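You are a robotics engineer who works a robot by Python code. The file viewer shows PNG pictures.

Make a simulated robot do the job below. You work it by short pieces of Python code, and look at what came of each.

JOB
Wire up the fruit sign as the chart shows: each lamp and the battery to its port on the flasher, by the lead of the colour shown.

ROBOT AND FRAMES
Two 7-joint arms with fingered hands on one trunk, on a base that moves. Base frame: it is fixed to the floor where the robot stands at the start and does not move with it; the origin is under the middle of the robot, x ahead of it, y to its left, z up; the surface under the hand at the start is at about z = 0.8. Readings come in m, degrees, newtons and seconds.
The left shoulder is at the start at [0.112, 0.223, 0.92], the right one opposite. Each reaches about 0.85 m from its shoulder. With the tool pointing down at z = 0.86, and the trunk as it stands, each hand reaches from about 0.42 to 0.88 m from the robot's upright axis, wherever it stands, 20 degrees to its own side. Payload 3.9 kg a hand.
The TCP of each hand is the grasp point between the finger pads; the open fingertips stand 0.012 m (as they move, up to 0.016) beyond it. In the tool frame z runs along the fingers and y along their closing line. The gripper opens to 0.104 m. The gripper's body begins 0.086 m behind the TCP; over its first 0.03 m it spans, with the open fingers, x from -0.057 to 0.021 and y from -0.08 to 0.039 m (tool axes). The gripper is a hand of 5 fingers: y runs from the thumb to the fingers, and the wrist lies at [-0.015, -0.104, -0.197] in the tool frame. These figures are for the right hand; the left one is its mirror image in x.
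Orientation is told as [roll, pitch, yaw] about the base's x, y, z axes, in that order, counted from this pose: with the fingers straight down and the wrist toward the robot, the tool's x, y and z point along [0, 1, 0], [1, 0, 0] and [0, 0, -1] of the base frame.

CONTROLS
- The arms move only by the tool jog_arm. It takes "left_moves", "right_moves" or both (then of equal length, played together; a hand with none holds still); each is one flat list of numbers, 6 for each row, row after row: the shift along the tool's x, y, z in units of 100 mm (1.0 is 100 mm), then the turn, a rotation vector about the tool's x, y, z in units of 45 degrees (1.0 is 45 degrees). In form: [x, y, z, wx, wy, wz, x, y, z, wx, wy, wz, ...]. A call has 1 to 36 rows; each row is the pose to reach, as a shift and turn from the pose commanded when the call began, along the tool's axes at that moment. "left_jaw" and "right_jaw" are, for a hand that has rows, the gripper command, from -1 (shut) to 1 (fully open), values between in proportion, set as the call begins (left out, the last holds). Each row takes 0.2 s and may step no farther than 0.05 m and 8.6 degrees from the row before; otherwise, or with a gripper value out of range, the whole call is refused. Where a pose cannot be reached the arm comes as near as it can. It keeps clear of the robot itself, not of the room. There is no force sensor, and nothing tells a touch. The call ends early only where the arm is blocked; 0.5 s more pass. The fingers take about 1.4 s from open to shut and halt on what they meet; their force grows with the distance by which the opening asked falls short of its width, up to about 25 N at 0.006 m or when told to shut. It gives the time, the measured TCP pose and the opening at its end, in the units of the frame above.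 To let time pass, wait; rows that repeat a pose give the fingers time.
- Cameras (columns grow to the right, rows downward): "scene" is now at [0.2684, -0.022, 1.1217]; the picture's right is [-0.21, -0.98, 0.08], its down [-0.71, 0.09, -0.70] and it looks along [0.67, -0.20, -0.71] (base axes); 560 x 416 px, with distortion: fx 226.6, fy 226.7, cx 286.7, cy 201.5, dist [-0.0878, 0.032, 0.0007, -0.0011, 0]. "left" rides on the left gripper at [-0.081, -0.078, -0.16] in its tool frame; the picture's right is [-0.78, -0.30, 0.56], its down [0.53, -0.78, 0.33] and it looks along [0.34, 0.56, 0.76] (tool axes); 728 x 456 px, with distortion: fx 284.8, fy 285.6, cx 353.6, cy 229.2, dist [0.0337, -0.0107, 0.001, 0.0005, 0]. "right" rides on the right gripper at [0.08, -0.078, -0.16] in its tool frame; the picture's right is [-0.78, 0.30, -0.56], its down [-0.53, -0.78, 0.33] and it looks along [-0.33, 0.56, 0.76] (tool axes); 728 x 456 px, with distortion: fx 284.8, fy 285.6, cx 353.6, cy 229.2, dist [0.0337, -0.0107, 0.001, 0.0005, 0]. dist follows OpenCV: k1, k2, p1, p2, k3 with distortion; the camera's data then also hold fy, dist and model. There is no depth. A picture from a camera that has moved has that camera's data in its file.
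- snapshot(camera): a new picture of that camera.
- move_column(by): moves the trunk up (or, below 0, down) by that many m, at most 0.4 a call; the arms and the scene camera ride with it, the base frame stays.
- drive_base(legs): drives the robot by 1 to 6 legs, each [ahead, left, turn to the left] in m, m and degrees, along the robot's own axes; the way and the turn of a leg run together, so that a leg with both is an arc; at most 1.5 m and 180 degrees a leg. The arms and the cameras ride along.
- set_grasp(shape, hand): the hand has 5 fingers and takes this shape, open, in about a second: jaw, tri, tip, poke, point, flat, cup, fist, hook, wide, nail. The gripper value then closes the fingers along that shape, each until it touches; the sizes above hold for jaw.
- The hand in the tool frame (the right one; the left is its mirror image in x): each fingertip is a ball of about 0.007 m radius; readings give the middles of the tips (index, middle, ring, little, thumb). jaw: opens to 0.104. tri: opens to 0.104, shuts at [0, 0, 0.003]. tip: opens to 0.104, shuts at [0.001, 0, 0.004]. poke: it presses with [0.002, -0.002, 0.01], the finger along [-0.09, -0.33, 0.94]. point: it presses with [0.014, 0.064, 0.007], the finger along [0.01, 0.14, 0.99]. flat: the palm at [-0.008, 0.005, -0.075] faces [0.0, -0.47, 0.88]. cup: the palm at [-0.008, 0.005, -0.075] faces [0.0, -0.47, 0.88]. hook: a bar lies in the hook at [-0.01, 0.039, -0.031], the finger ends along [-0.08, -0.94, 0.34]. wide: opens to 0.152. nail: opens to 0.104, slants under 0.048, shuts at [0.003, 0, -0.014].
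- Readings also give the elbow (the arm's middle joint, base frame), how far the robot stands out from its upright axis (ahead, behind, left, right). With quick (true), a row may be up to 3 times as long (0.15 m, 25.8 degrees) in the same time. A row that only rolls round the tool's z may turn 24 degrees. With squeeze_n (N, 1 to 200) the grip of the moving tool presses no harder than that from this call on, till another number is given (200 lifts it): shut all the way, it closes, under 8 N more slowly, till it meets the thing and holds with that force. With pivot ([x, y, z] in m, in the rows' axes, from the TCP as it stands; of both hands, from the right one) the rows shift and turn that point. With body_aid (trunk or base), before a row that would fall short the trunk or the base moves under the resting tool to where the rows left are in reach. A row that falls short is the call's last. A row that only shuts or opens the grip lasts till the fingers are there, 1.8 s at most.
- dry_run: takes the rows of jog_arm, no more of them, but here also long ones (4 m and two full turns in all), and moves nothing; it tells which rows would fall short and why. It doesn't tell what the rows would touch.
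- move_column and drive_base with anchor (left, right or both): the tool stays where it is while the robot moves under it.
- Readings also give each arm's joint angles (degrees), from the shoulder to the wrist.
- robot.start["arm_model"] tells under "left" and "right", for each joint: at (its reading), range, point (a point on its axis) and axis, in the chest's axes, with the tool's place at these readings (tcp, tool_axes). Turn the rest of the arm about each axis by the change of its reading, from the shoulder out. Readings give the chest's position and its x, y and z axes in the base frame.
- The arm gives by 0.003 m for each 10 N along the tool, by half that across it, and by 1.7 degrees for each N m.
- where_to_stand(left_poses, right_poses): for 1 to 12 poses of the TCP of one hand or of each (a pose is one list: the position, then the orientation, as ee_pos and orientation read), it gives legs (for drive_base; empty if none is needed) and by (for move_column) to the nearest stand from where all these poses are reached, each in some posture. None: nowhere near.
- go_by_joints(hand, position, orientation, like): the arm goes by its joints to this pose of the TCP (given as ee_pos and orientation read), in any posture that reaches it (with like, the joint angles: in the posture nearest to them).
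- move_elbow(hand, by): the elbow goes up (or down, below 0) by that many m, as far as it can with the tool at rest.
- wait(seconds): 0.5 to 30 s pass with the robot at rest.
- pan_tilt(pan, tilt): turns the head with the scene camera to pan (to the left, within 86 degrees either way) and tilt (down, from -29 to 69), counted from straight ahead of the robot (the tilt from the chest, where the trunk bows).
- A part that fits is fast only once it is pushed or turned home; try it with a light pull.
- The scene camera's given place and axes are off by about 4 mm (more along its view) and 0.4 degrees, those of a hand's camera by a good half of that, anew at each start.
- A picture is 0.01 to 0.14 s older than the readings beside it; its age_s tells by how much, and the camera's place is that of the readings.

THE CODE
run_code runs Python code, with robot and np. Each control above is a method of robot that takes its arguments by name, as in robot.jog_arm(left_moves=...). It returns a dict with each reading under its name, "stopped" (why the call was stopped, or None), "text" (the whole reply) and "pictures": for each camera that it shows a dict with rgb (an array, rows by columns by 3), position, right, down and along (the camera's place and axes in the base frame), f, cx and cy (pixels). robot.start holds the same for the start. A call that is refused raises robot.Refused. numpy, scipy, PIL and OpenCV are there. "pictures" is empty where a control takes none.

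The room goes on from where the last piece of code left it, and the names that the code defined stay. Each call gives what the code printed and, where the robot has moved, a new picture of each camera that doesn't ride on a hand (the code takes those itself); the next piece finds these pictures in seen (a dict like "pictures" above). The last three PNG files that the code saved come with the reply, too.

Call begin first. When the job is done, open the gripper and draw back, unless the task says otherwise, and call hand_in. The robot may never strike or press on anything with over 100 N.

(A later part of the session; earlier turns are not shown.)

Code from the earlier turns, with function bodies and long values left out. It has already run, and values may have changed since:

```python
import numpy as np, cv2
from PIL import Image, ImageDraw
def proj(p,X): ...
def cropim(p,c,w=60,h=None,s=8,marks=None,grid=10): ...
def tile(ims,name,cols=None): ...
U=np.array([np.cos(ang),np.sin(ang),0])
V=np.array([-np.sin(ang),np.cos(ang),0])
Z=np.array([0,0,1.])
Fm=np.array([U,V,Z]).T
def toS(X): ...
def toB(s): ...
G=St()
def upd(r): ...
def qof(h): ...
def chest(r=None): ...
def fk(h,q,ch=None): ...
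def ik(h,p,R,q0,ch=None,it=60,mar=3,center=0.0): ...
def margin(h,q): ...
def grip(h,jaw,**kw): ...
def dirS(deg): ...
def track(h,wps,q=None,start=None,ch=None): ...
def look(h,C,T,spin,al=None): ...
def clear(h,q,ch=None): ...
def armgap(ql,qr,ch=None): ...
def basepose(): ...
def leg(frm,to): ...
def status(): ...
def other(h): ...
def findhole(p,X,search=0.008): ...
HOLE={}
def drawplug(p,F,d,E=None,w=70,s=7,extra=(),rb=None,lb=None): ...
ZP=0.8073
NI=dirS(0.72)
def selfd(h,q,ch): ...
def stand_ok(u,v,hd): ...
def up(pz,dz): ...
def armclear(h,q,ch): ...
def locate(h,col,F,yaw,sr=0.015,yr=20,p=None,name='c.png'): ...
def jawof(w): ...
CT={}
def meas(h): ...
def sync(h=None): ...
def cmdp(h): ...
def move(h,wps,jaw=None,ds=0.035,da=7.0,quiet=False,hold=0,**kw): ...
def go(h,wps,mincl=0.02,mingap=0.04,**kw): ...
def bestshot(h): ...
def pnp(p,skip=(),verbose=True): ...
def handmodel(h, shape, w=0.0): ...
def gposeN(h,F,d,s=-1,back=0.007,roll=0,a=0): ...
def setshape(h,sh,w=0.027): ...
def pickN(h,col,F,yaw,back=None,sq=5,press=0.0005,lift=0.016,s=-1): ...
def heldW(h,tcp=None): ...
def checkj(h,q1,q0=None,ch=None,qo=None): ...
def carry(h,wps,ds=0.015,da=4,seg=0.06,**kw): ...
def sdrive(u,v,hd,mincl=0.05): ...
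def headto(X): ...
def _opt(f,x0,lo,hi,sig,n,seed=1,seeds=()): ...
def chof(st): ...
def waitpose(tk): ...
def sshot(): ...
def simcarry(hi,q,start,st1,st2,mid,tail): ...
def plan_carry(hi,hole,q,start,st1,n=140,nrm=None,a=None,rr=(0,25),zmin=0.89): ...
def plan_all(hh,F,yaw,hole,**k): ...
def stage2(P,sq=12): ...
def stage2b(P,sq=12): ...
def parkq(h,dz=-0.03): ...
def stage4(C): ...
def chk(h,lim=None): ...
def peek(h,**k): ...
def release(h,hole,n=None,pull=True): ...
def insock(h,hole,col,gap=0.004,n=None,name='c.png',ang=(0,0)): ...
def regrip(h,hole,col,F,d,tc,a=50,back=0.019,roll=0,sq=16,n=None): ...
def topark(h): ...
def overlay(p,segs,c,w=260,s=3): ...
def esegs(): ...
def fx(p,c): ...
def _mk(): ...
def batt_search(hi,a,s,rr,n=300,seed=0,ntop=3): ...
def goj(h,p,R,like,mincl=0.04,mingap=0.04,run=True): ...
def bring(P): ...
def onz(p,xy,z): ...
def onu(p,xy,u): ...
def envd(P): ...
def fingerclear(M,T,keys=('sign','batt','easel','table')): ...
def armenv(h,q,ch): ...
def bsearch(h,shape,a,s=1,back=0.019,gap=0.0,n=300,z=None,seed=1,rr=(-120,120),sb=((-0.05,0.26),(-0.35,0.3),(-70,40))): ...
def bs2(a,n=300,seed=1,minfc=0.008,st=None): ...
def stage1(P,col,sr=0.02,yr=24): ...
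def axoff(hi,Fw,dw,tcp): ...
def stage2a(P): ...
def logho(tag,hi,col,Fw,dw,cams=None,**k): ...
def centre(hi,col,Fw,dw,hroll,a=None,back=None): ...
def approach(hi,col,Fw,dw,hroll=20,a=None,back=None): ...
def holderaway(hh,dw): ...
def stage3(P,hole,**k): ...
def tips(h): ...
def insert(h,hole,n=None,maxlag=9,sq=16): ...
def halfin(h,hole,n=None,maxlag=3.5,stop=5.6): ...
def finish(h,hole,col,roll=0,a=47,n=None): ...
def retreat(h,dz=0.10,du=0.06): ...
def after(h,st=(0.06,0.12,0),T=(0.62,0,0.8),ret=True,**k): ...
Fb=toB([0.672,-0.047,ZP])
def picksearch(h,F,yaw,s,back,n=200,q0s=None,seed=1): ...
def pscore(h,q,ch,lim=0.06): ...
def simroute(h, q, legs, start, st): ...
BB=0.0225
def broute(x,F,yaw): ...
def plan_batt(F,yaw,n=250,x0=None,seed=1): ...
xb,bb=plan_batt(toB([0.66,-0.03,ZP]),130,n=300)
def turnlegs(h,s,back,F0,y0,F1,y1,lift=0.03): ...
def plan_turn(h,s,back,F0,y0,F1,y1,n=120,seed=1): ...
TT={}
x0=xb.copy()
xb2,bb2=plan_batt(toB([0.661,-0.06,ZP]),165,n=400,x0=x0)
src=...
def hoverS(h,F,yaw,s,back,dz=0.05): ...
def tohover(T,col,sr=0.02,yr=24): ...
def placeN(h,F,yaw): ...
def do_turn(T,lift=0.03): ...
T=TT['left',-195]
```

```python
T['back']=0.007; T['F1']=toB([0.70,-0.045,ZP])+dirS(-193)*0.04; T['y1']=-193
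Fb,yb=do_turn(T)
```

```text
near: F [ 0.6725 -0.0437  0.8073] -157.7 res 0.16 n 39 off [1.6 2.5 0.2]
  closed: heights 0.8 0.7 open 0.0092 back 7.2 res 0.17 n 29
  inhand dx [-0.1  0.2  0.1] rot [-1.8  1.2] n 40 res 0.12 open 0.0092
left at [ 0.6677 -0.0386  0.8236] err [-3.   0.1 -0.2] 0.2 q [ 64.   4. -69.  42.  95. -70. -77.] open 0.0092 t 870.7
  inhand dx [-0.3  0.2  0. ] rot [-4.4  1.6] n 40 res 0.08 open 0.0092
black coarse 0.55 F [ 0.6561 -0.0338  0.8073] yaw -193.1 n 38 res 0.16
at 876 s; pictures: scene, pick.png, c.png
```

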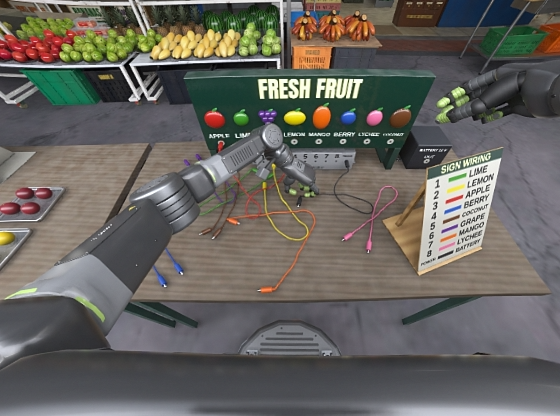

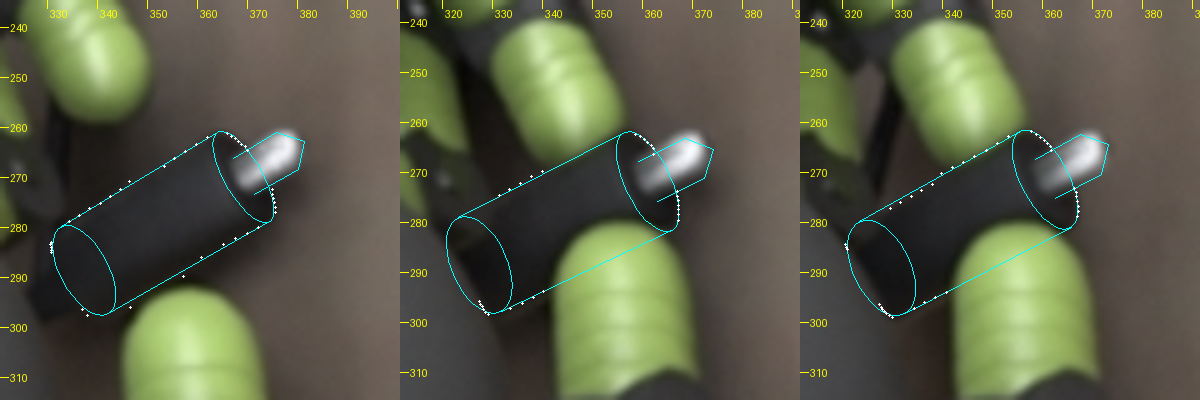

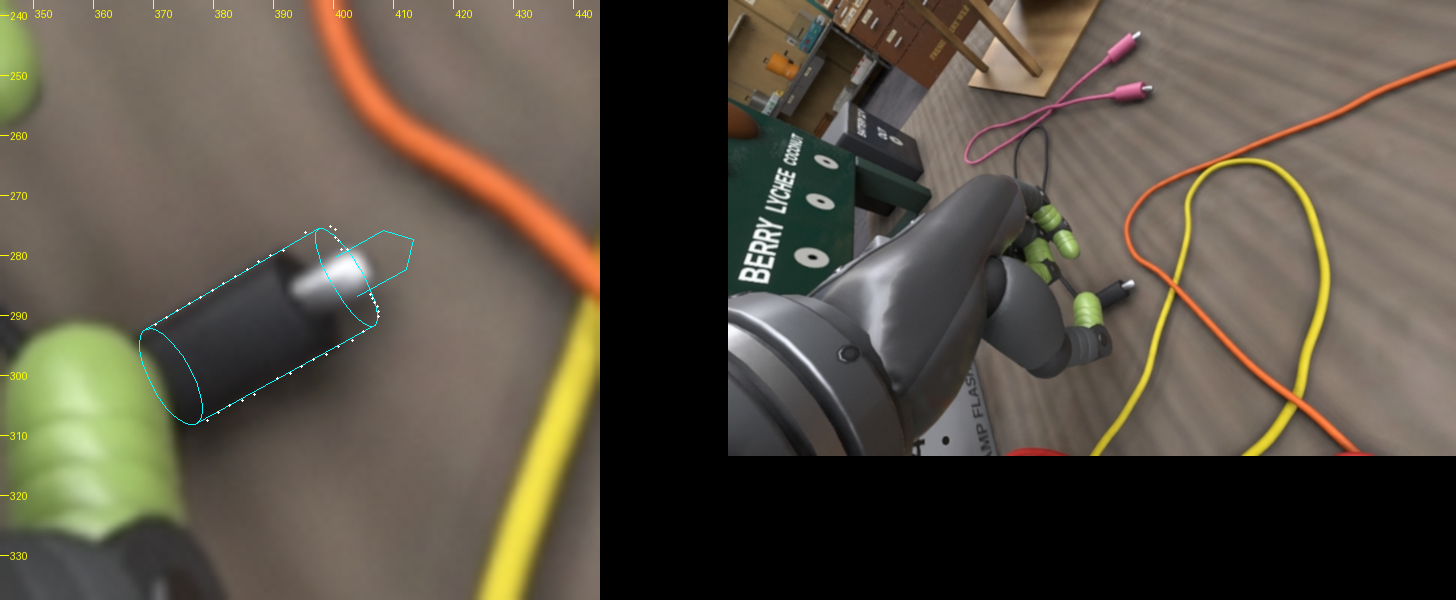

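```python
Fb=toB([0.661,-0.035,ZP]); yb=167
pc,Rc=cmdp('left'); go('left',(pc+Z*0.08-U*0.05,None),quiet=True); topark('left')
best=None
for sd,x0 in ((1,xb2),(2,xb2),(3,np.r_[[0.16,0.2,5],xb[3:17],[30,-85]])):
    x,b=plan_batt(Fb,yb,n=600,x0=x0,seed=sd)
    if best is None or b[0]>best[1][0]: best=(x,b)
xb3,bb3=best
```

```text
goj left [ 67.  81. -35. 130.  75. -73.  94.] 0.0 {'cl': (0.107, 'wrist-sign'), 'tip': 0.089, 'gap': 0.247, 'self': np.float64(0.158)}
left gbj [0.5657 0.266  1.2119] [ 69.  81. -38. 131.  75. -72.  95.] t 881.9
score 0.75 [0.16, 0.16, -14.32, 0.18, -0.22, 26.89, 0.65, -0.24, 1.0, 103.36, 42.71, 0.74, -0.53, 0.95, 72.54, 29.26, 61.88, 52.67, -97.35]
    [ 67.  16. -80.  44. 108. -61. -78.]
    [ 72.  21. -80.  54. 107. -63. -69.] 1.15 (0.069, 'fore-easel') [ 0.39 -0.23  1.11]
    [ 94.  24. -98.  39.  95. -92. -13.] 0.88 (0.067, 'palm-sign') [ 0.4  -0.25  1.22]
    [ 97.  55. -98. 102.  96. -88.  60.] 1.12 (0.067, 'palm-sign') [ 0.6  -0.55  1.23]
    [  95.   91. -102.   93.   84.  -74.   48.] 0.75 (0.048, 'flange-easel') [ 0.46 -0.7   1.22]
    [  90.   90. -106.   79.  120.  -66.   95.] 1.03 (0.07, 'fore-easel') [ 0.47 -0.69  1.21]
    [  79.   82. -114.   71.  133.  -53.   83.] 0.75 (0.05, 'palm-easel') [ 0.5  -0.67  1.2 ]
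    [  77.   72. -113.   54.  139.  -59.   77.] 0.75 (0.045, 'fore-easel') [ 0.54 -0.63  1.18]
score 0.79 [0.14, 0.2, -8.91, 0.22, -0.25, 9.73, 0.62, -0.22, 1.01, 91.43, 33.23, 0.75, -0.51, 1.0, 82.26, 34.22, 56.69, 63.36, -96.74]
    [ 67.  23. -79.  43. 112. -62. -82.]
    [ 72.  29. -79.  53. 111. -64. -73.] 1.23 (0.074, 'palm-sign') [ 0.39 -0.21  1.11]
    [ 96.  47. -96.  65.  93. -84.   7.] 0.85 (0.051, 'palm-easel') [ 0.33 -0.29  1.23]
    [ 98.  30. -96. 108.  89. -85.  86.] 0.85 (0.051, 'palm-easel') [ 0.6  -0.56  1.24]
    [ 97.  61. -98.  87.  90. -84.  44.] 0.82 (0.049, 'cam-sign') [ 0.51 -0.71  1.23]
    [ 86.  68. -98.  84. 108. -68. 110.] 0.92 (0.064, 'flange-easel') [ 0.48 -0.74  1.2 ]
    [  76.   63. -100.   77.  109.  -57.  104.] 0.79 (0.051, 'fore-easel') [ 0.49 -0.72  1.17]
    [ 76.  54. -98.  61. 113. -62.  97.] 0.87 (0.052, 'fore-easel') [ 0.53 -0.68  1.16]
Traceback (most recent call last):
  File "code138", line 5, in <module>
    x,b=plan_batt(Fb,yb,n=600,x0=x0,seed=sd)
        ~~~~~~~~~^^^^^^^^^^^^^^^^^^^^^^^^^^^
TypeError: 'NoneType' object is not subscriptable
at 882 s; pictures: scene
```

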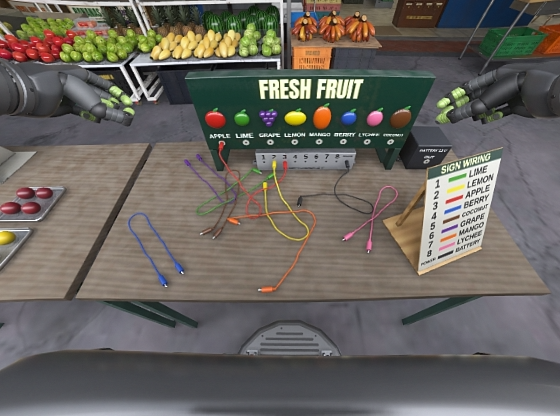

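```python
xb3,bb3=best
src='''
def plan_look(h,T,lo,hi,ch=None,qo=None,n=400,seed=1,mincl=0.045,wd=1.0,pref=None):
    ch=ch or chest(); qo=qof(other(h)) if qo is None else qo; sg=1 if h=='right' else -1; c_,Rc=CT[h]; M=handmodel(h,G.r[h+'_shape'] if G.r[h+'_shape'] in('nail','tri') else 'tri',0.007); M=(M[0][::3],M[1][::3])
    def f(x):
        C=toB(x[:3]); p,R=look(h,C,T,x[5],al=Rc@np.array([-sg*x[3],x[4],1])); fc=fingerclear(M,(p,R))
        if fc[0]<mincl*0.7: return -3+fc[0],None
        q,e=ik(h,p,R,np.array([60,x[6],x[7],80,x[8],-50,x[9]]),ch,it=30,center=0.0,mar=6)
        if e>1e-3: return -2-e,None
        g=armgap(q,qo,ch) if h=='left' else armgap(qo,q,ch)
        s=min(clear(h,q,ch)[0]/mincl,armenv(h,q,ch)[0]/mincl,fc[0]/mincl*1.2,g/0.05,margin(h,q)/15,(q[3]-15)/20,selfd(h,q,ch)/0.04,1.0)
        return s-wd*np.linalg.norm(C-T)-(pref(C) if pref else 0),(p,R,q,s,clear(h,q,ch),fc,g)
    l=list(lo)+[0.25,-0.5,-180,0,-120,-100,-150]; u=list(hi)+[0.85,0.5,180,100,20,140,150]
    sc,x,r=_opt(f,(np.array(l)+u)/2,l,u,[0.015,0.02,0.015,0.1,0.1,15,10,15,20,25],n,seed=seed)
    print('look',round(sc,2),'cam',x[:3].round(3),'dist',round(np.linalg.norm(toB(x[:3])-T),3),r and (toS(r[0]).round(3),r[2].round(0),*r[3:])); return r
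'''
open('h19.py','a').write(src); exec(src)
qfin=bb3[1][1][-1][0]
for sd in (1,2): LK=plan_look('left',HOLE['batt'],[0.6,-0.38,0.86],[0.76,-0.15,1.02],ch=chof(xb3[3:6]),qo=qfin,seed=sd,n=500)
```

```text
look 0.74 cam [ 0.687 -0.311  0.875] dist 0.261 (array([ 0.768, -0.47 ,  0.957]), array([ 55.,  -6., -81.,  60., -13.,  13., -39.]), 1.0, (0.05, 'cam-table'), (0.0483, 'sign'), 0.05)
look 0.76 cam [ 0.718 -0.318  0.873] dist 0.238 (array([ 0.768, -0.467,  0.989]), array([  61.,   -8.,  -95.,   56.,   47.,   29., -105.]), 1.0, (0.046, 'cam-table'), (0.0386, 'sign'), 0.057)
at 882 s; pictures: none, as the robot has not moved
```

```python
T=dict(hh='right',s=1,back=BB,st=tuple(xb3[:3]),q=bb3[1][0],F=Fb,yaw=yb)
tohover(T,'black',0.012,12); status()
```

```text
sweep (0.108, 'right tip')
base [ 0.139  0.197 -9.2  ] t 884.4
  goj right [ 74.  31. -80.  58. 112. -67. -69.] 0.0 {'cl': (0.075, 'fore-easel'), 'tip': 0.069, 'gap': 0.438, 'self': np.float64(0.19)}
right gbj [ 0.67   -0.0436  0.9049] [ 71.  32. -75.  60. 107. -69. -67.] t 891.8
right at [ 0.6978 -0.0443  0.8432] err [ 0.2 -1.3 -0.6] 0.4 q [ 68.  20. -73.  37. 108. -70. -82.] open 0.0254 t 892.6
black coarse 0.57 F [ 0.6578 -0.0342  0.8073] yaw 167.8 n 55 res 0.1
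base [ 0.139  0.197 -9.2  ] chest z 1.2221 gap 0.453
  left [0.6043 0.4008 1.2102] [ 69.  81. -38. 131.  75. -72.  95.] (0.31, 'palm-sign') open 0.0259
  right [ 0.6978 -0.0443  0.8432] [ 68.  20. -73.  37. 108. -70. -82.] (0.064, 'flange-sign') open 0.0254
at 893 s; pictures: scene, c.png
```

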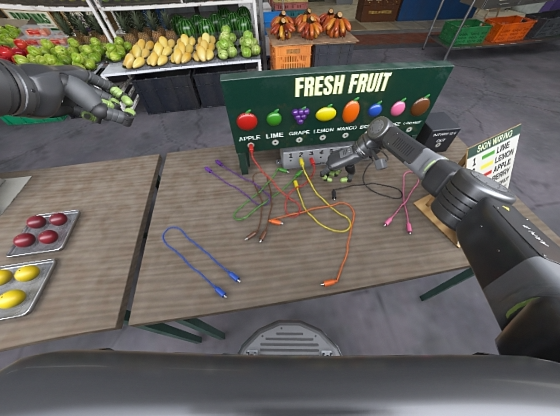

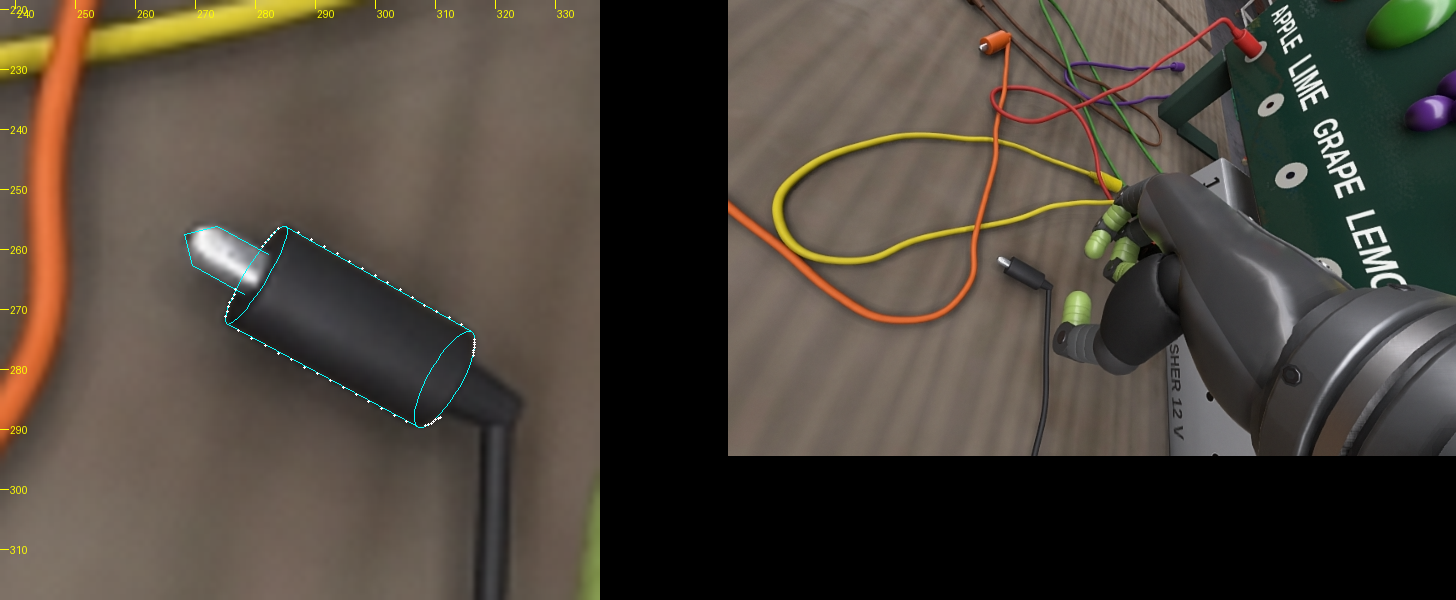

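```python
BB=0.021
pickN('right','black',T['F'],T['yaw'],back=BB,s=1,sq=6)
pk,legs=broute(xb3,T['F'],T['yaw'])
s,QQ=simroute('right',qof('right'),legs,cmdp('right'),basepose())
print(s)
for a in QQ: print('   ',a[0].round(0),*a[1:])
```

```text
near: F [ 0.6591 -0.0353  0.8073] 167.6 res 0.08 n 47 off [-0.1  1.5 -0.2]
  closed: heights -0.3 -0.6 open 0.0087 back 21.1 res 0.09 n 31
  inhand dx [-0.  -0.1 -0.2] rot [-0.2 -0. ] n 42 res 0.06 open 0.0087
0.8
    [ 70.  27. -75.  53. 107. -66. -73.] 1.3 (0.078, 'palm-sign') [ 0.38 -0.2   1.11]
    [ 93.  46. -89.  64.  89. -87.   7.] 0.85 (0.051, 'palm-easel') [ 0.33 -0.28  1.22]
    [ 93.  30. -90. 108.  86. -90.  86.] 0.85 (0.051, 'palm-easel') [ 0.6  -0.56  1.22]
    [ 92.  61. -90.  87.  88. -87.  44.] 0.8 (0.048, 'cam-sign') [ 0.51 -0.71  1.22]
    [ 80.  68. -89.  84. 105. -70. 111.] 0.9 (0.065, 'flange-easel') [ 0.47 -0.74  1.19]
    [ 71.  63. -92.  76. 106. -60. 105.] 0.81 (0.051, 'fore-easel') [ 0.49 -0.72  1.15]
    [ 72.  54. -90.  60. 108. -65.  98.] 0.87 (0.052, 'fore-easel') [ 0.52 -0.68  1.14]
at 899 s; pictures: scene, pick.png
```

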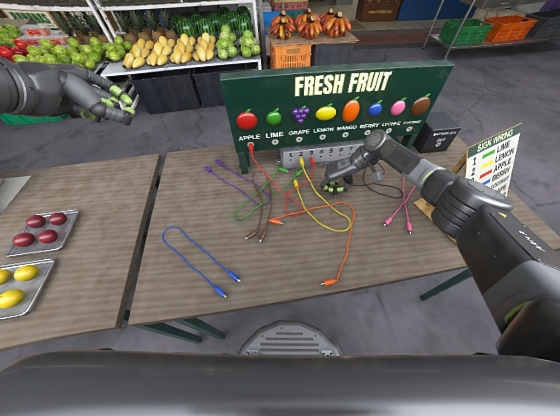

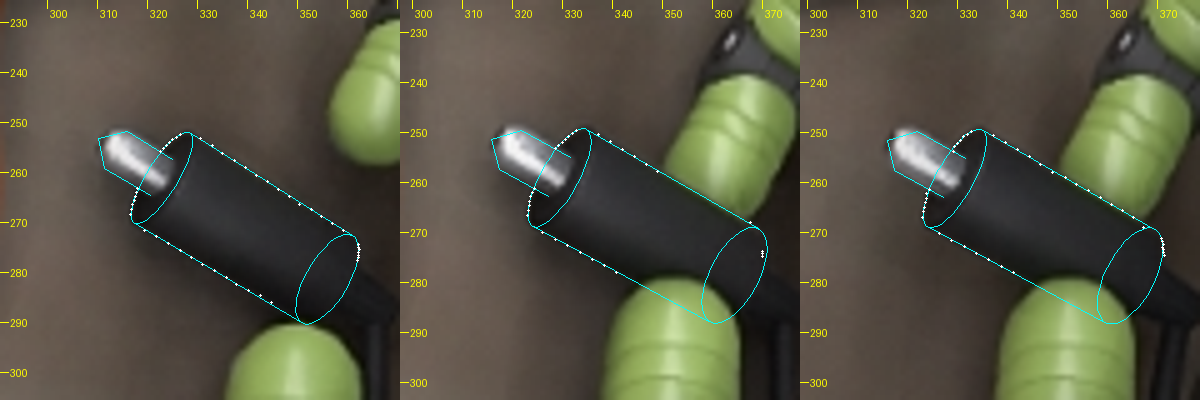

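```python
carry('right',[legs[0][1],legs[1][1]],seg=0.07,mincl=0.04); status(); print(armenv('right',qof('right'),chest()),toS(G.r['right_elbow']))
headto(toB([0.68,-0.3,0.95]))
```

```text
carry check {'q': array([ 90.3682,  44.1869, -89.9072,  59.5648,  89.6808, -86.0142,   4.7327]), 'err': np.float64(0.0), 'mar': 29, 'cl': (0.051, 'palm-easel'), 'gap': 0.457}
  inhand dx [ 0.  -0.2 -0.2] rot [ 0.7 -0.3] n 42 res 0.09 open 0.0087
  inhand dx [ 0.1 -0.2 -0.2] rot [ 0.3 -0.5] n 42 res 0.08 open 0.0087
  inhand dx [ 0.1 -0.2 -0.2] rot [ 0.6 -0.4] n 42 res 0.09 open 0.0087
  inhand dx [-0.  -0.2 -0.1] rot [ 0.3 -0.6] n 42 res 0.11 open 0.0087
  inhand dx [-0.  -0.2 -0. ] rot [ 0.3 -1. ] n 42 res 0.1 open 0.0087
  t 909.0 [ 91.  44. -90.  60.  90. -86.   5.]
base [ 0.139  0.197 -9.2  ] chest z 1.221 gap 0.485
  left [0.6033 0.3997 1.2106] [ 70.  81. -38. 131.  75. -73.  94.] (0.31, 'palm-sign') open 0.0259
  right [ 0.6149 -0.2447  0.9952] [ 91.  44. -90.  60.  90. -86.   5.] (0.053, 'palm-easel') open 0.0087
(0.053, 'palm-easel') [ 0.3329 -0.2723  1.2196]
at 910 s; pictures: scene, carry.png
```

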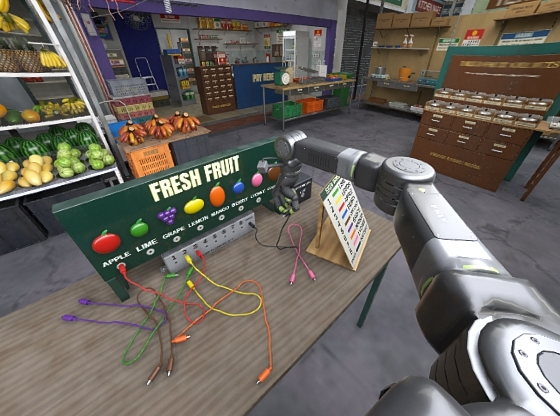

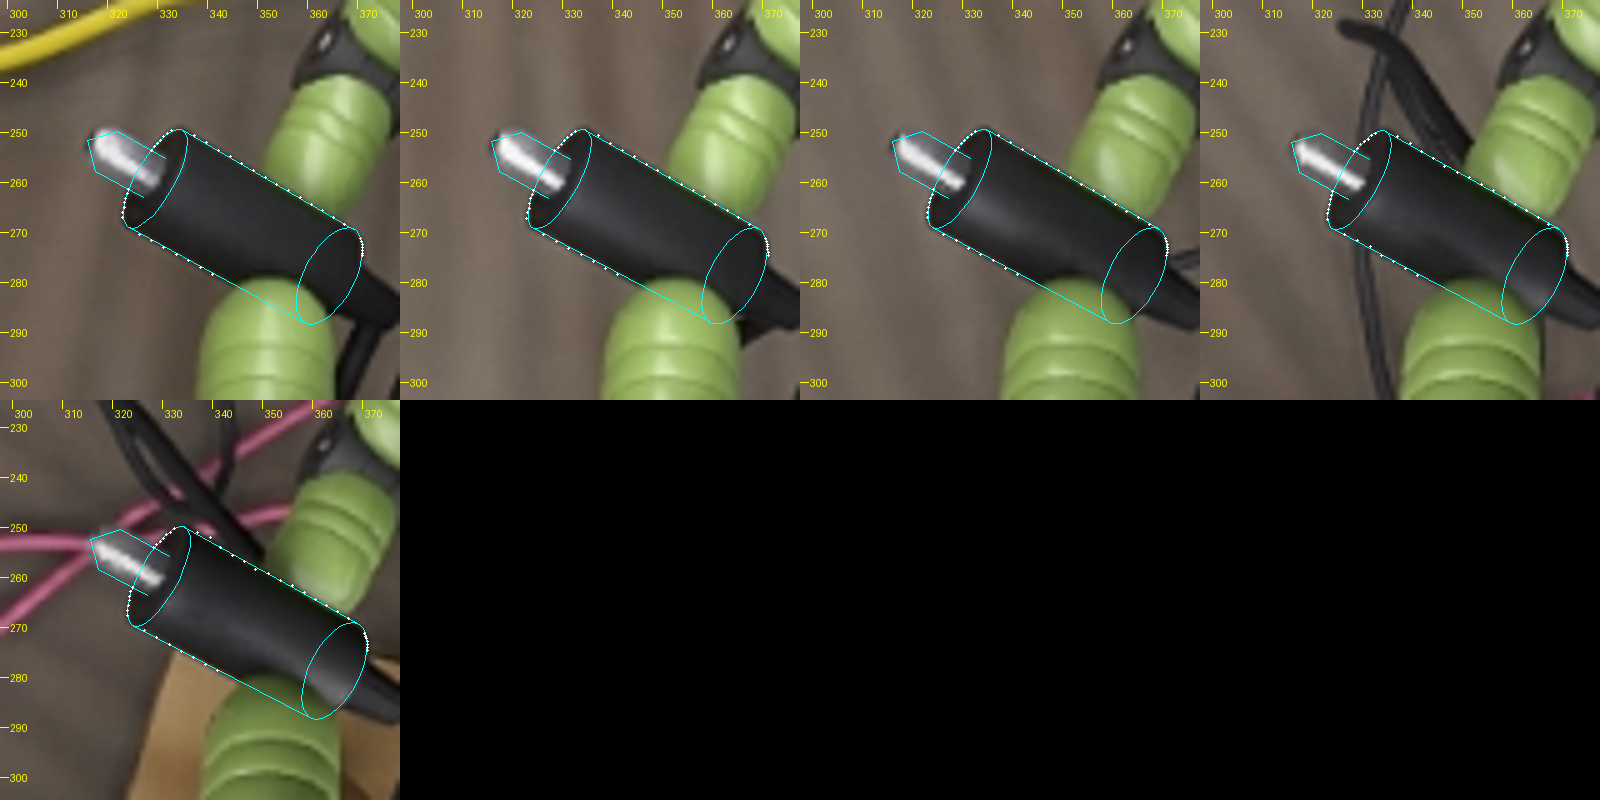

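```python
src='''
def adrive(h,st,n=None,mincl=0.035):
    b0=np.array(basepose()); st=np.array(st,float); n=n or max(1,int(np.ceil(max(np.hypot(*(st-b0)[:2])/0.1,abs(st[2]-b0[2])/12))))
    o=other(h)
    for t in np.linspace(0,1,n+1)[1:]:
        s=b0+(st-b0)*t; b=np.array(basepose()); q=qof(h); w=(9,'')
        for k in (0.33,0.66,1):
            ch=chof(b+(s-b)*k); q,e=ik(h,*cmdp(h),q,ch,it=20,mar=0); g=armgap(q,qof(o),ch) if h=='left' else armgap(qof(o),q,ch)
            w=min(w,armenv(h,q,ch),clear(o,qof(o),ch),(g,'arms'),(armclear(h,q,ch)+0.01,'arm'),(0.2-50*e,'reach'))
        if w[0]<mincl: raise Exception('adrive unsafe %s'%(w,))
        a=np.radians(s[2]-b[2]); l=leg((b[0],b[1],(b[2]+s[2])/2),s[:2]); k=1 if abs(a)<1e-3 else (a/2)/np.sin(a/2)
        r=upd(robot.drive_base(legs=[[l[0]*k,l[1]*k,float(s[2]-b[2])]],anchor=h)); sync()
        print('  base',np.round(basepose(),3),qof(h).round(0),'pred',q.round(0),armenv(h,qof(h),chest()),'tcp',toS(cmdp(h)[0]).round(3),r['stopped'] or '')
        if r['stopped']: raise Exception('stopped')
'''
open('h19.py','a').write(src); exec(src)
adrive('right',xb3[3:6],n=5); peek('right'); status(); headto(toB([0.72,-0.4,0.9]))
```

```text
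base [ 0.159  0.107 -5.3  ] [ 90.  50. -89.  81.  88. -87.  24.] pred [ 93.  52. -90.  84.  88. -87.  26.] (0.049, 'palm-easel') tcp [ 0.612 -0.248  0.996] 
  base [ 0.171  0.019 -1.7  ] [ 90.  50. -88.  94.  87. -88.  41.] pred [ 92.  52. -89.  98.  87. -88.  43.] (0.049, 'palm-easel') tcp [ 0.612 -0.246  0.995] 
  base [ 0.192 -0.081  2.3  ] [ 89.  46. -88. 103.  86. -89.  57.] pred [ 91.  48. -88. 106.  86. -89.  59.] (0.049, 'palm-easel') tcp [ 0.614 -0.248  0.995] 
  base [ 0.203 -0.163  5.9  ] [ 88.  39. -87. 106.  85. -91.  70.] pred [ 91.  40. -87. 109.  85. -91.  73.] (0.053, 'palm-easel') tcp [ 0.614 -0.245  0.995] 
  base [ 0.228 -0.249  9.8  ] [ 88.  30. -87. 106.  84. -92.  83.] pred [ 90.  29. -87. 107.  84. -92.  85.] (0.053, 'palm-easel') tcp [ 0.615 -0.246  0.995] 
  inhand dx [-0.3 -0.1 -0.2] rot [-0.3 -0.9] n 41 res 0.06 open 0.0087
base [ 0.228 -0.249  9.8  ] chest z 1.2205 gap 0.195
  left [0.5966 0.0891 1.2105] [ 70.  81. -38. 131.  75. -73.  94.] (0.272, 'palm-sign') open 0.0259
  right [ 0.616  -0.2471  0.9959] [ 88.  30. -87. 106.  84. -92.  83.] (0.053, 'palm-easel') open 0.0087
at 925 s; pictures: scene
```

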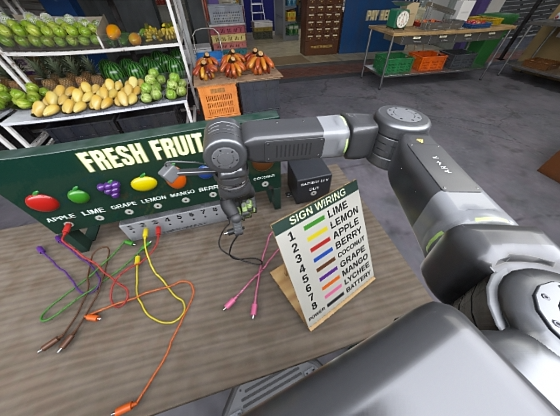

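```python
def plan_rest(n=400,seed=1):
    g=lambda F_,y,r:gposeN('right',F_,dirS(y),1,BB,r); X=HOLE['batt']
    def legs_(x): return [('go',g(toB(x[0:3]),x[3],x[4])),('go',g(toB(x[5:8]),x[8],x[9])),('go',gposeN('right',X-NI*x[11]+Z*0.07,NI,1,BB,x[10])),('go',gposeN('right',X-NI*0.04,NI,1,BB,x[10])),('go',gposeN('right',X,NI,1,BB,x[10]))]
    def f(x):
        s,QQ=simroute('right',qof('right'),legs_(x),cmdp('right'),basepose()); return s+0.1*np.mean([min(a[1],1.2) for a in QQ] or [0])-0.3*max(0,x[2]-1)-0.3*max(0,x[7]-1),QQ
    x=np.array([0.68,-0.34,1.0,88,30,0.75,-0.51,1.0,80,34,58,0.05]); best=f(x); rs=np.random.RandomState(seed)
    lo=[0.62,-0.42,0.93,50,0,0.7,-0.58,0.9,10,0,50,0.04]; hi_=[0.74,-0.25,1.08,110,50,0.79,-0.42,1.06,100,70,68,0.07]; sig=np.array([0.012,0.02,0.015,6,6,0.012,0.02,0.015,8,8,3,0.005])
    for k in range(n):
        y=np.clip(x+sig*rs.randn(len(x))*(rs.rand(len(x))<0.4),lo,hi_); r=f(y)
        if r[0]>=best[0]: x,best=y,r
    print(round(best[0],2),x.round(2).tolist())
    for a in best[1]: print('   ',a[0].round(0),*a[1:])
    return x,legs_(x)
xr,legs2=plan_rest()
carry('right',[legs2[0][1]],seg=0.06,mincl=0.035); carry('right',[legs2[1][1]],seg=0.06,mincl=0.035); status(); print(armenv('right',qof('right'),chest()))
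Image.fromarray(bestshot('right')['rgb']).save('d.png')
```

```text
0.98 [0.68, -0.33, 0.99, 74.08, 31.29, 0.74, -0.54, 0.98, 89.46, 36.72, 58.08, 0.04]
    [ 88.  48. -87. 109.  81. -90.  87.] 0.9 (0.055, 'palm-easel') [ 0.56 -0.65  1.2 ]
    [ 86.  63. -86.  84.  87. -87.  31.] 0.9 (0.073, 'cam-sign') [ 0.5  -0.71  1.2 ]
    [ 74.  66. -85.  80. 105. -69. 107.] 1.08 (0.065, 'fore-easel') [ 0.48 -0.73  1.17]
    [ 67.  62. -87.  74. 106. -62. 102.] 0.89 (0.058, 'fore-easel') [ 0.49 -0.71  1.15]
    [ 69.  55. -86.  61. 108. -66.  97.] 0.9 (0.054, 'fore-easel') [ 0.52 -0.68  1.14]
  carry check {'q': array([ 86.0965,  46.2343, -87.5488, 105.7667,  81.1166, -89.4545,  85.2209]), 'err': np.float64(0.0), 'mar': 24, 'cl': (0.054, 'palm-easel'), 'gap': 0.237}
  inhand dx [-0.3 -0.1 -0.3] rot [ 0.4 -1.1] n 42 res 0.12 open 0.0087
  inhand dx [-0.4 -0.1 -0.2] rot [-0.3 -0.2] n 40 res 0.07 open 0.0087
  t 928.7 [ 86.  46. -87. 106.  80. -90.  85.]
  carry check {'q': array([ 83.7738,  60.6503, -86.8326,  80.6331,  87.1199, -86.4748,  30.3194]), 'err': np.float64(0.0), 'mar': 26, 'cl': (0.055, 'cam-sign'), 'gap': 0.361}
  inhand dx [-0.4 -0.2 -0.1] rot [-0.1 -1.6] n 39 res 0.1 open 0.0094
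  inhand dx [-0.2 -0.3 -0.1] rot [ 0.1 -2.1] n 40 res 0.1 open 0.0089
  inhand dx [-0.2 -0.3 -0.2] rot [-0.2 -1.9] n 42 res 0.09 open 0.0089
  inhand dx [ 0.  -0.6  0.1] rot [ 0.1 -0.9] n 41 res 0.14 open 0.0069
  t 936.1 [ 83.  61. -86.  81.  87. -87.  30.]
base [ 0.228 -0.249  9.8  ] chest z 1.2216 gap 0.502
  left [0.5983 0.0867 1.211 ] [ 69.  81. -38. 131.  75. -72.  95.] (0.271, 'palm-sign') open 0.0259
  right [ 0.7371 -0.5631  0.9629] [ 83.  61. -86.  81.  87. -87.  30.] (0.073, 'cam-sign') open 0.0069
(0.073, 'cam-sign')
at 936 s; pictures: scene, carry.png, d.png
```

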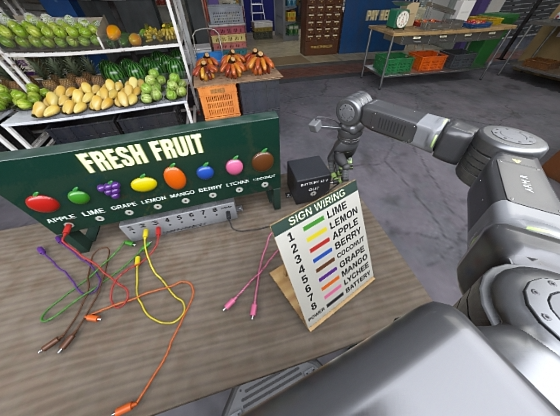

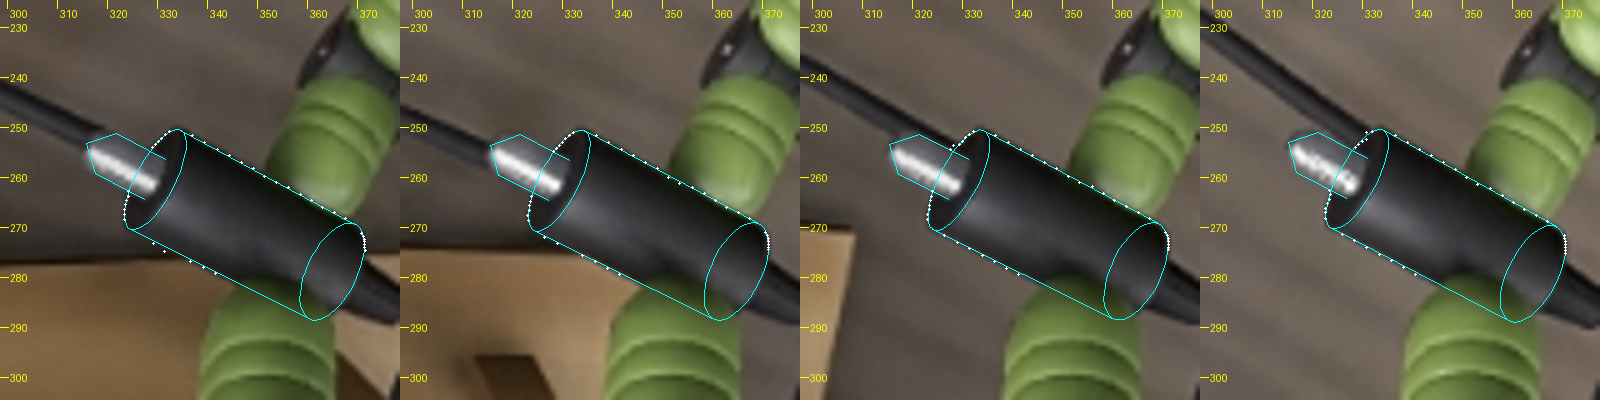

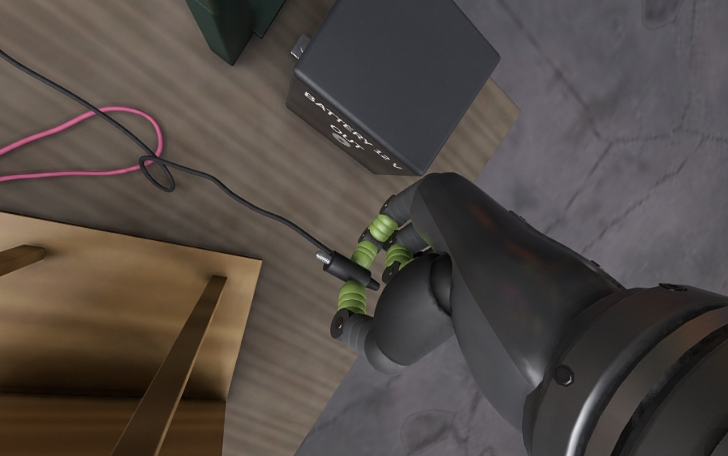

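```python
G.bshots.append(bestshot('right'))
carry('right',[legs2[2][1]],seg=0.05,mincl=0.03); G.bshots.append(bestshot('right'))
carry('right',[legs2[3][1]],seg=0.05,mincl=0.025); G.bshots.append(bestshot('right')); status(); print(armenv('right',qof('right'),chest()))
tile([Image.fromarray(p['rgb']) for p in G.bshots[-2:]],'d.png')
```

```text
carry check {'q': array([ 70.6662,  63.7829, -83.1052,  76.9015, 104.6834, -70.1987, 106.4665]), 'err': np.float64(0.0), 'mar': 28, 'cl': (0.064, 'fore-easel'), 'gap': 0.501}
  inhand dx [-0.  -0.6  0.1] rot [-0.2 -0.6] n 41 res 0.09 open 0.0069
  inhand dx [-0.  -0.6  0.2] rot [-0.1 -0.5] n 41 res 0.09 open 0.0069
  inhand dx [-0.1 -0.6  0.2] rot [-0.3 -0.3] n 41 res 0.1 open 0.0069
  inhand dx [-0.  -0.6  0.2] rot [-0.1 -0.4] n 41 res 0.09 open 0.0068
  t 944.2 [ 73.  64. -85.  77. 106. -70. 106.]
  carry check {'q': array([ 66.0299,  59.749 , -86.8614,  70.3476, 106.5343, -62.8948, 101.1774]), 'err': np.float64(0.0), 'mar': 49, 'cl': (0.046, 'flange-batt'), 'gap': 0.501}
  inhand dx [-0.  -0.6  0.1] rot [-0.2 -0.4] n 41 res 0.09 open 0.0068
  inhand dx [-0.  -0.6  0.2] rot [-0.2 -0.4] n 40 res 0.08 open 0.0068
  t 947.0 [ 65.  60. -85.  70. 106. -63. 101.]
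base [ 0.228 -0.249  9.8  ] chest z 1.2167 gap 0.501
  left [0.5981 0.0866 1.2102] [ 70.  81. -37. 130.  76. -74.  94.] (0.272, 'palm-sign') open 0.0259
  right [ 0.7732 -0.5132  0.8357] [ 65.  60. -85.  70. 106. -63. 101.] (0.047, 'flange-batt') open 0.0068
(0.056, 'fore-easel')
at 947 s; pictures: scene, carry.png, d.png
```

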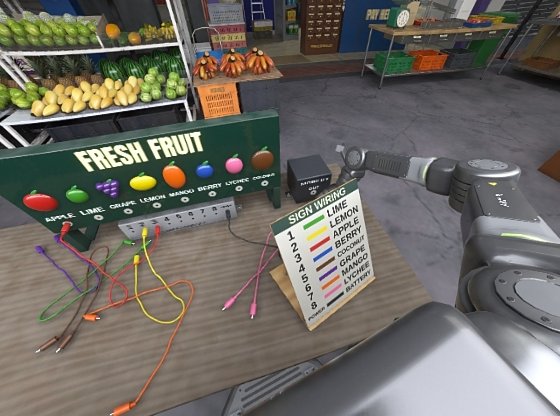

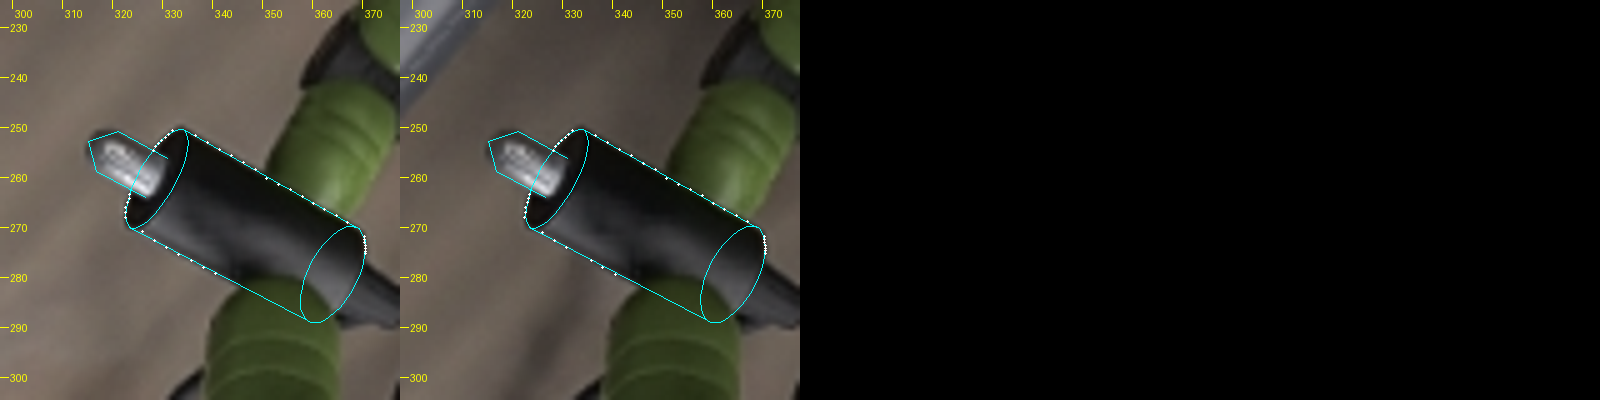

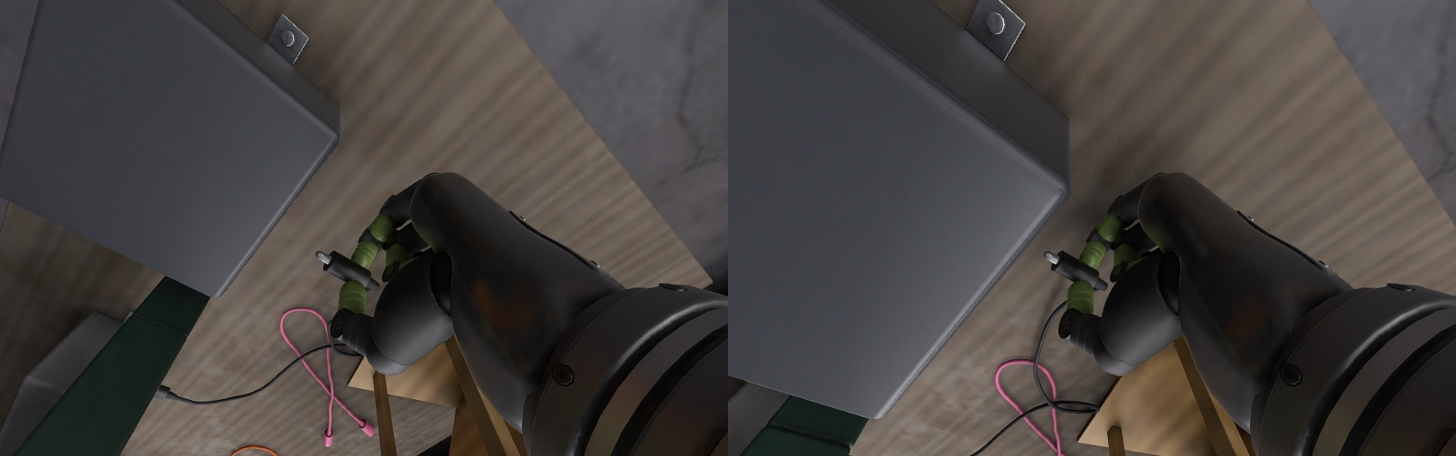

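```python
cands=[]
for sd in (1,2,3):
    r=plan_look('left',HOLE['batt'],[0.62,-0.36,0.875],[0.75,-0.15,1.0],seed=sd,n=450,mincl=0.05)
    p,R,q=r[:3]; pre=(p+V*0.16+Z*0.05-U*0.05,R); Q,w,mm=track('left',[pre],q,(p,R)); Ml=handmodel('left','nail',0.007)
    fc=min(fingerclear(Ml,fk('left',k)[:2]) for k in Q); cl=min(clear('left',k,chest()) for k in Q); cj=checkj('left',Q[-1])
    print('   pre',Q[-1].round(0),round(w,4),round(mm),fc,cl,cj); cands.append((r,pre,Q[-1]))
```

```text
look 0.74 cam [ 0.75  -0.281  0.875] dist 0.259 (array([ 0.736, -0.462,  0.947]), array([ 51.,  -7., -79.,  50., -20.,  34., -78.]), 1.0, (0.051, 'cam-table'), (0.053, 'table'), 0.055)
   pre [ 54.  26. -81.  89. -19.  28. -70.] 0.0001 24 (0.0327, 'easel') (0.038, 'palm-easel') {'cl': (0.066, 'palm-easel'), 'tip': -0.031, 'gap': 0.208, 'self': np.float64(0.158)}
look 0.75 cam [ 0.72  -0.304  0.878] dist 0.25 (array([ 0.757, -0.461,  0.989]), array([ 55.,  -6., -87.,  57.,  23.,  26., -92.]), 1.0, (0.051, 'palm-easel'), (0.0423, 'sign'), 0.064)
   pre [ 57.  26. -85.  94.  25.  20. -91.] 0.0001 24 (0.0385, 'easel') (0.045, 'palm-easel') {'cl': (0.06, 'palm-easel'), 'tip': -0.008, 'gap': 0.23, 'self': np.float64(0.163)}
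look 0.74 cam [ 0.75  -0.285  0.875] dist 0.255 (array([ 0.751, -0.465,  0.952]), array([ 55.,  -8., -86.,  49.,  -5.,  30., -82.]), 1.0, (0.051, 'cam-table'), (0.0528, 'table'), 0.052)
   pre [ 58.  25. -86.  88.  -4.  24. -77.] 0.0001 23 (0.0399, 'easel') (0.047, 'palm-easel') {'cl': (0.067, 'palm-sign'), 'tip': -0.034, 'gap': 0.204, 'self': np.float64(0.163)}
at 947 s; pictures: none, as the robot has not moved
```

```python
def pathclear(h,Q,M=None):
    M=M or handmodel(h,'nail',0.007); M=(M[0][::2],M[1][::2]); return min(min(fingerclear(M,fk(h,k)[:2]),clear(h,k,chest())) for k in Q)
bestL=None
for r,_,_ in cands:
    p,R,q=r[:3]
    for du1 in (-0.03,-0.01):
      for dv,du,dz in ((0.28,-0.1,0.08),(0.32,-0.14,0.12),(0.25,-0.08,0.15),(0.36,-0.12,0.08)):
        w1=(p+V*0.17+Z*0.02+U*du1,R); w2=(p+V*dv+Z*dz+U*du,R); Q,w,mm=track('left',[w1,w2],q,(p,R)); c1=pathclear('left',Q)
        q0=qof('left'); c2=pathclear('left',[q0+(Q[-1]-q0)*t for t in np.linspace(0,1,25)]); sc=min(c1[0],c2[0]-0.02)-(w>0.002)
        if bestL is None or sc>bestL[0]: bestL=(sc,[w2,w1,(p,R)],Q[-1],c1,c2,checkj('left',Q[-1]))
print(bestL[0],bestL[2].round(0),bestL[3:],[toS(w[0]).round(3) for w in bestL[1]])
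```

```text
0.0495 [ 52.  59. -75. 114. -14.  36. -68.] ((0.0495, 'easel'), (0.1114, 'sign'), {'cl': (0.168, 'palm-easel'), 'tip': 0.073, 'gap': 0.392, 'self': np.float64(0.219)}) [array([ 0.596, -0.142,  1.067]), array([ 0.726, -0.292,  0.967]), array([ 0.736, -0.462,  0.947])]
at 947 s; pictures: none, as the robot has not moved
```

```python
WL=bestL[1]; goj('left',*WL[0],bestL[2])
Q,w,mm=track('left',WL[1:],qof('left'),cmdp('left')); print(pathclear('left',Q),w,mm)
if pathclear('left',Q)[0]>0.035:
    go('left',WL[1],ds=0.025); pa=pnp(bestshot('left'))[0]
    Q,w,mm=track('left',WL[2:],qof('left'),cmdp('left')); print(pathclear('left',Q),w,mm)
    go('left',WL[2],ds=0.02,mingap=0.035); pb=bestshot('left'); status()
    tile([Image.fromarray(pa['rgb']),Image.fromarray(pb['rgb'])],'d.png')
```

```text
goj left [ 52.  59. -75. 114. -14.  36. -68.] 0.0 {'cl': (0.168, 'palm-easel'), 'tip': 0.073, 'gap': 0.392, 'self': np.float64(0.219)}
left gbj [ 0.5964 -0.1419  1.0668] [ 48.  59. -71. 115. -17.  37. -66.] t 951.2
(0.0495, 'easel') 8.613135879949804e-05 15.896673263444576
left at [ 0.7247 -0.2913  0.9688] err [-1.   0.6  1.6] 0.2 q [ 51.  21. -76.  75. -23.  38. -71.] open 0.0259 t 953.9
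  pnp ['lychee', 'coconut'] shift [-0.1 -0.8 -1.5] rot [-0.04  0.05 -0.02] res 0.16
(0.0495, 'easel') 8.535684299423262e-05 15.988610441435537
left at [ 0.7343 -0.4623  0.9471] err [-1.3 -0.4 -0.1] 0.2 q [ 51.  -6. -79.  52. -21.  33. -78.] open 0.0259 t 956.7
base [ 0.228 -0.249  9.8  ] chest z 1.22 gap 0.059
  left [ 0.7343 -0.4623  0.9471] [ 51.  -6. -79.  52. -21.  33. -78.] (0.053, 'cam-table') open 0.0259
  right [ 0.7735 -0.5144  0.8349] [ 65.  60. -86.  70. 106. -63. 101.] (0.046, 'flange-batt') open 0.0068
at 957 s; pictures: scene, d.png
```

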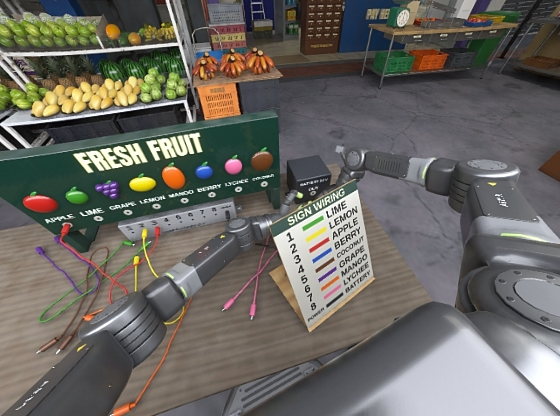

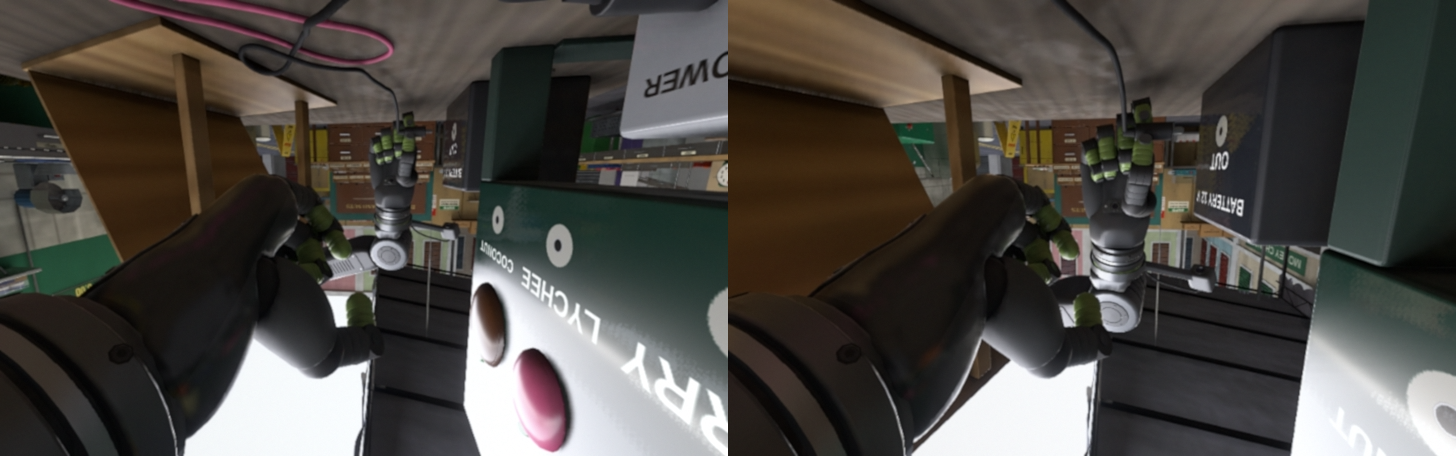

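```python
ims=[]; PS=[G.bshots[0],G.bshots[1],G.bshots[2],pa,pb]
for p in PS:
    f=findhole(p,HOLE['batt'],0.004); c=proj(p,HOLE['batt']); print(toS(p['position']).round(3),c.round(2),f)
    ims.append(cropim(p,c,40,s=8,marks=[c]+([f[0]] if f else [])))
Fw,dw=heldW('right'); ims.append(drawplug(pb,Fw,dw,w=64,s=5))
tile(ims,'d.png',cols=3)
print(toS(Fw),dw@Fm)
```

```text
[ 0.618 -0.233  1.247] [342.22  95.05] None
[ 0.638 -0.164  1.246] [363.44  59.79] None
[ 0.77  -0.483  1.139] [342.86 138.87] None
[ 0.738 -0.11   0.897] [453.92 131.63] None
[ 0.749 -0.28   0.876] [493.1  129.35] (array([492.4236, 130.8455]), 0.9636595845222473, array([ 0.6025, -0.7807,  0.8455]))
[ 0.7971 -0.5239  0.8447] [0.998  0.0493 0.0386]
at 957 s; pictures: d.png
```

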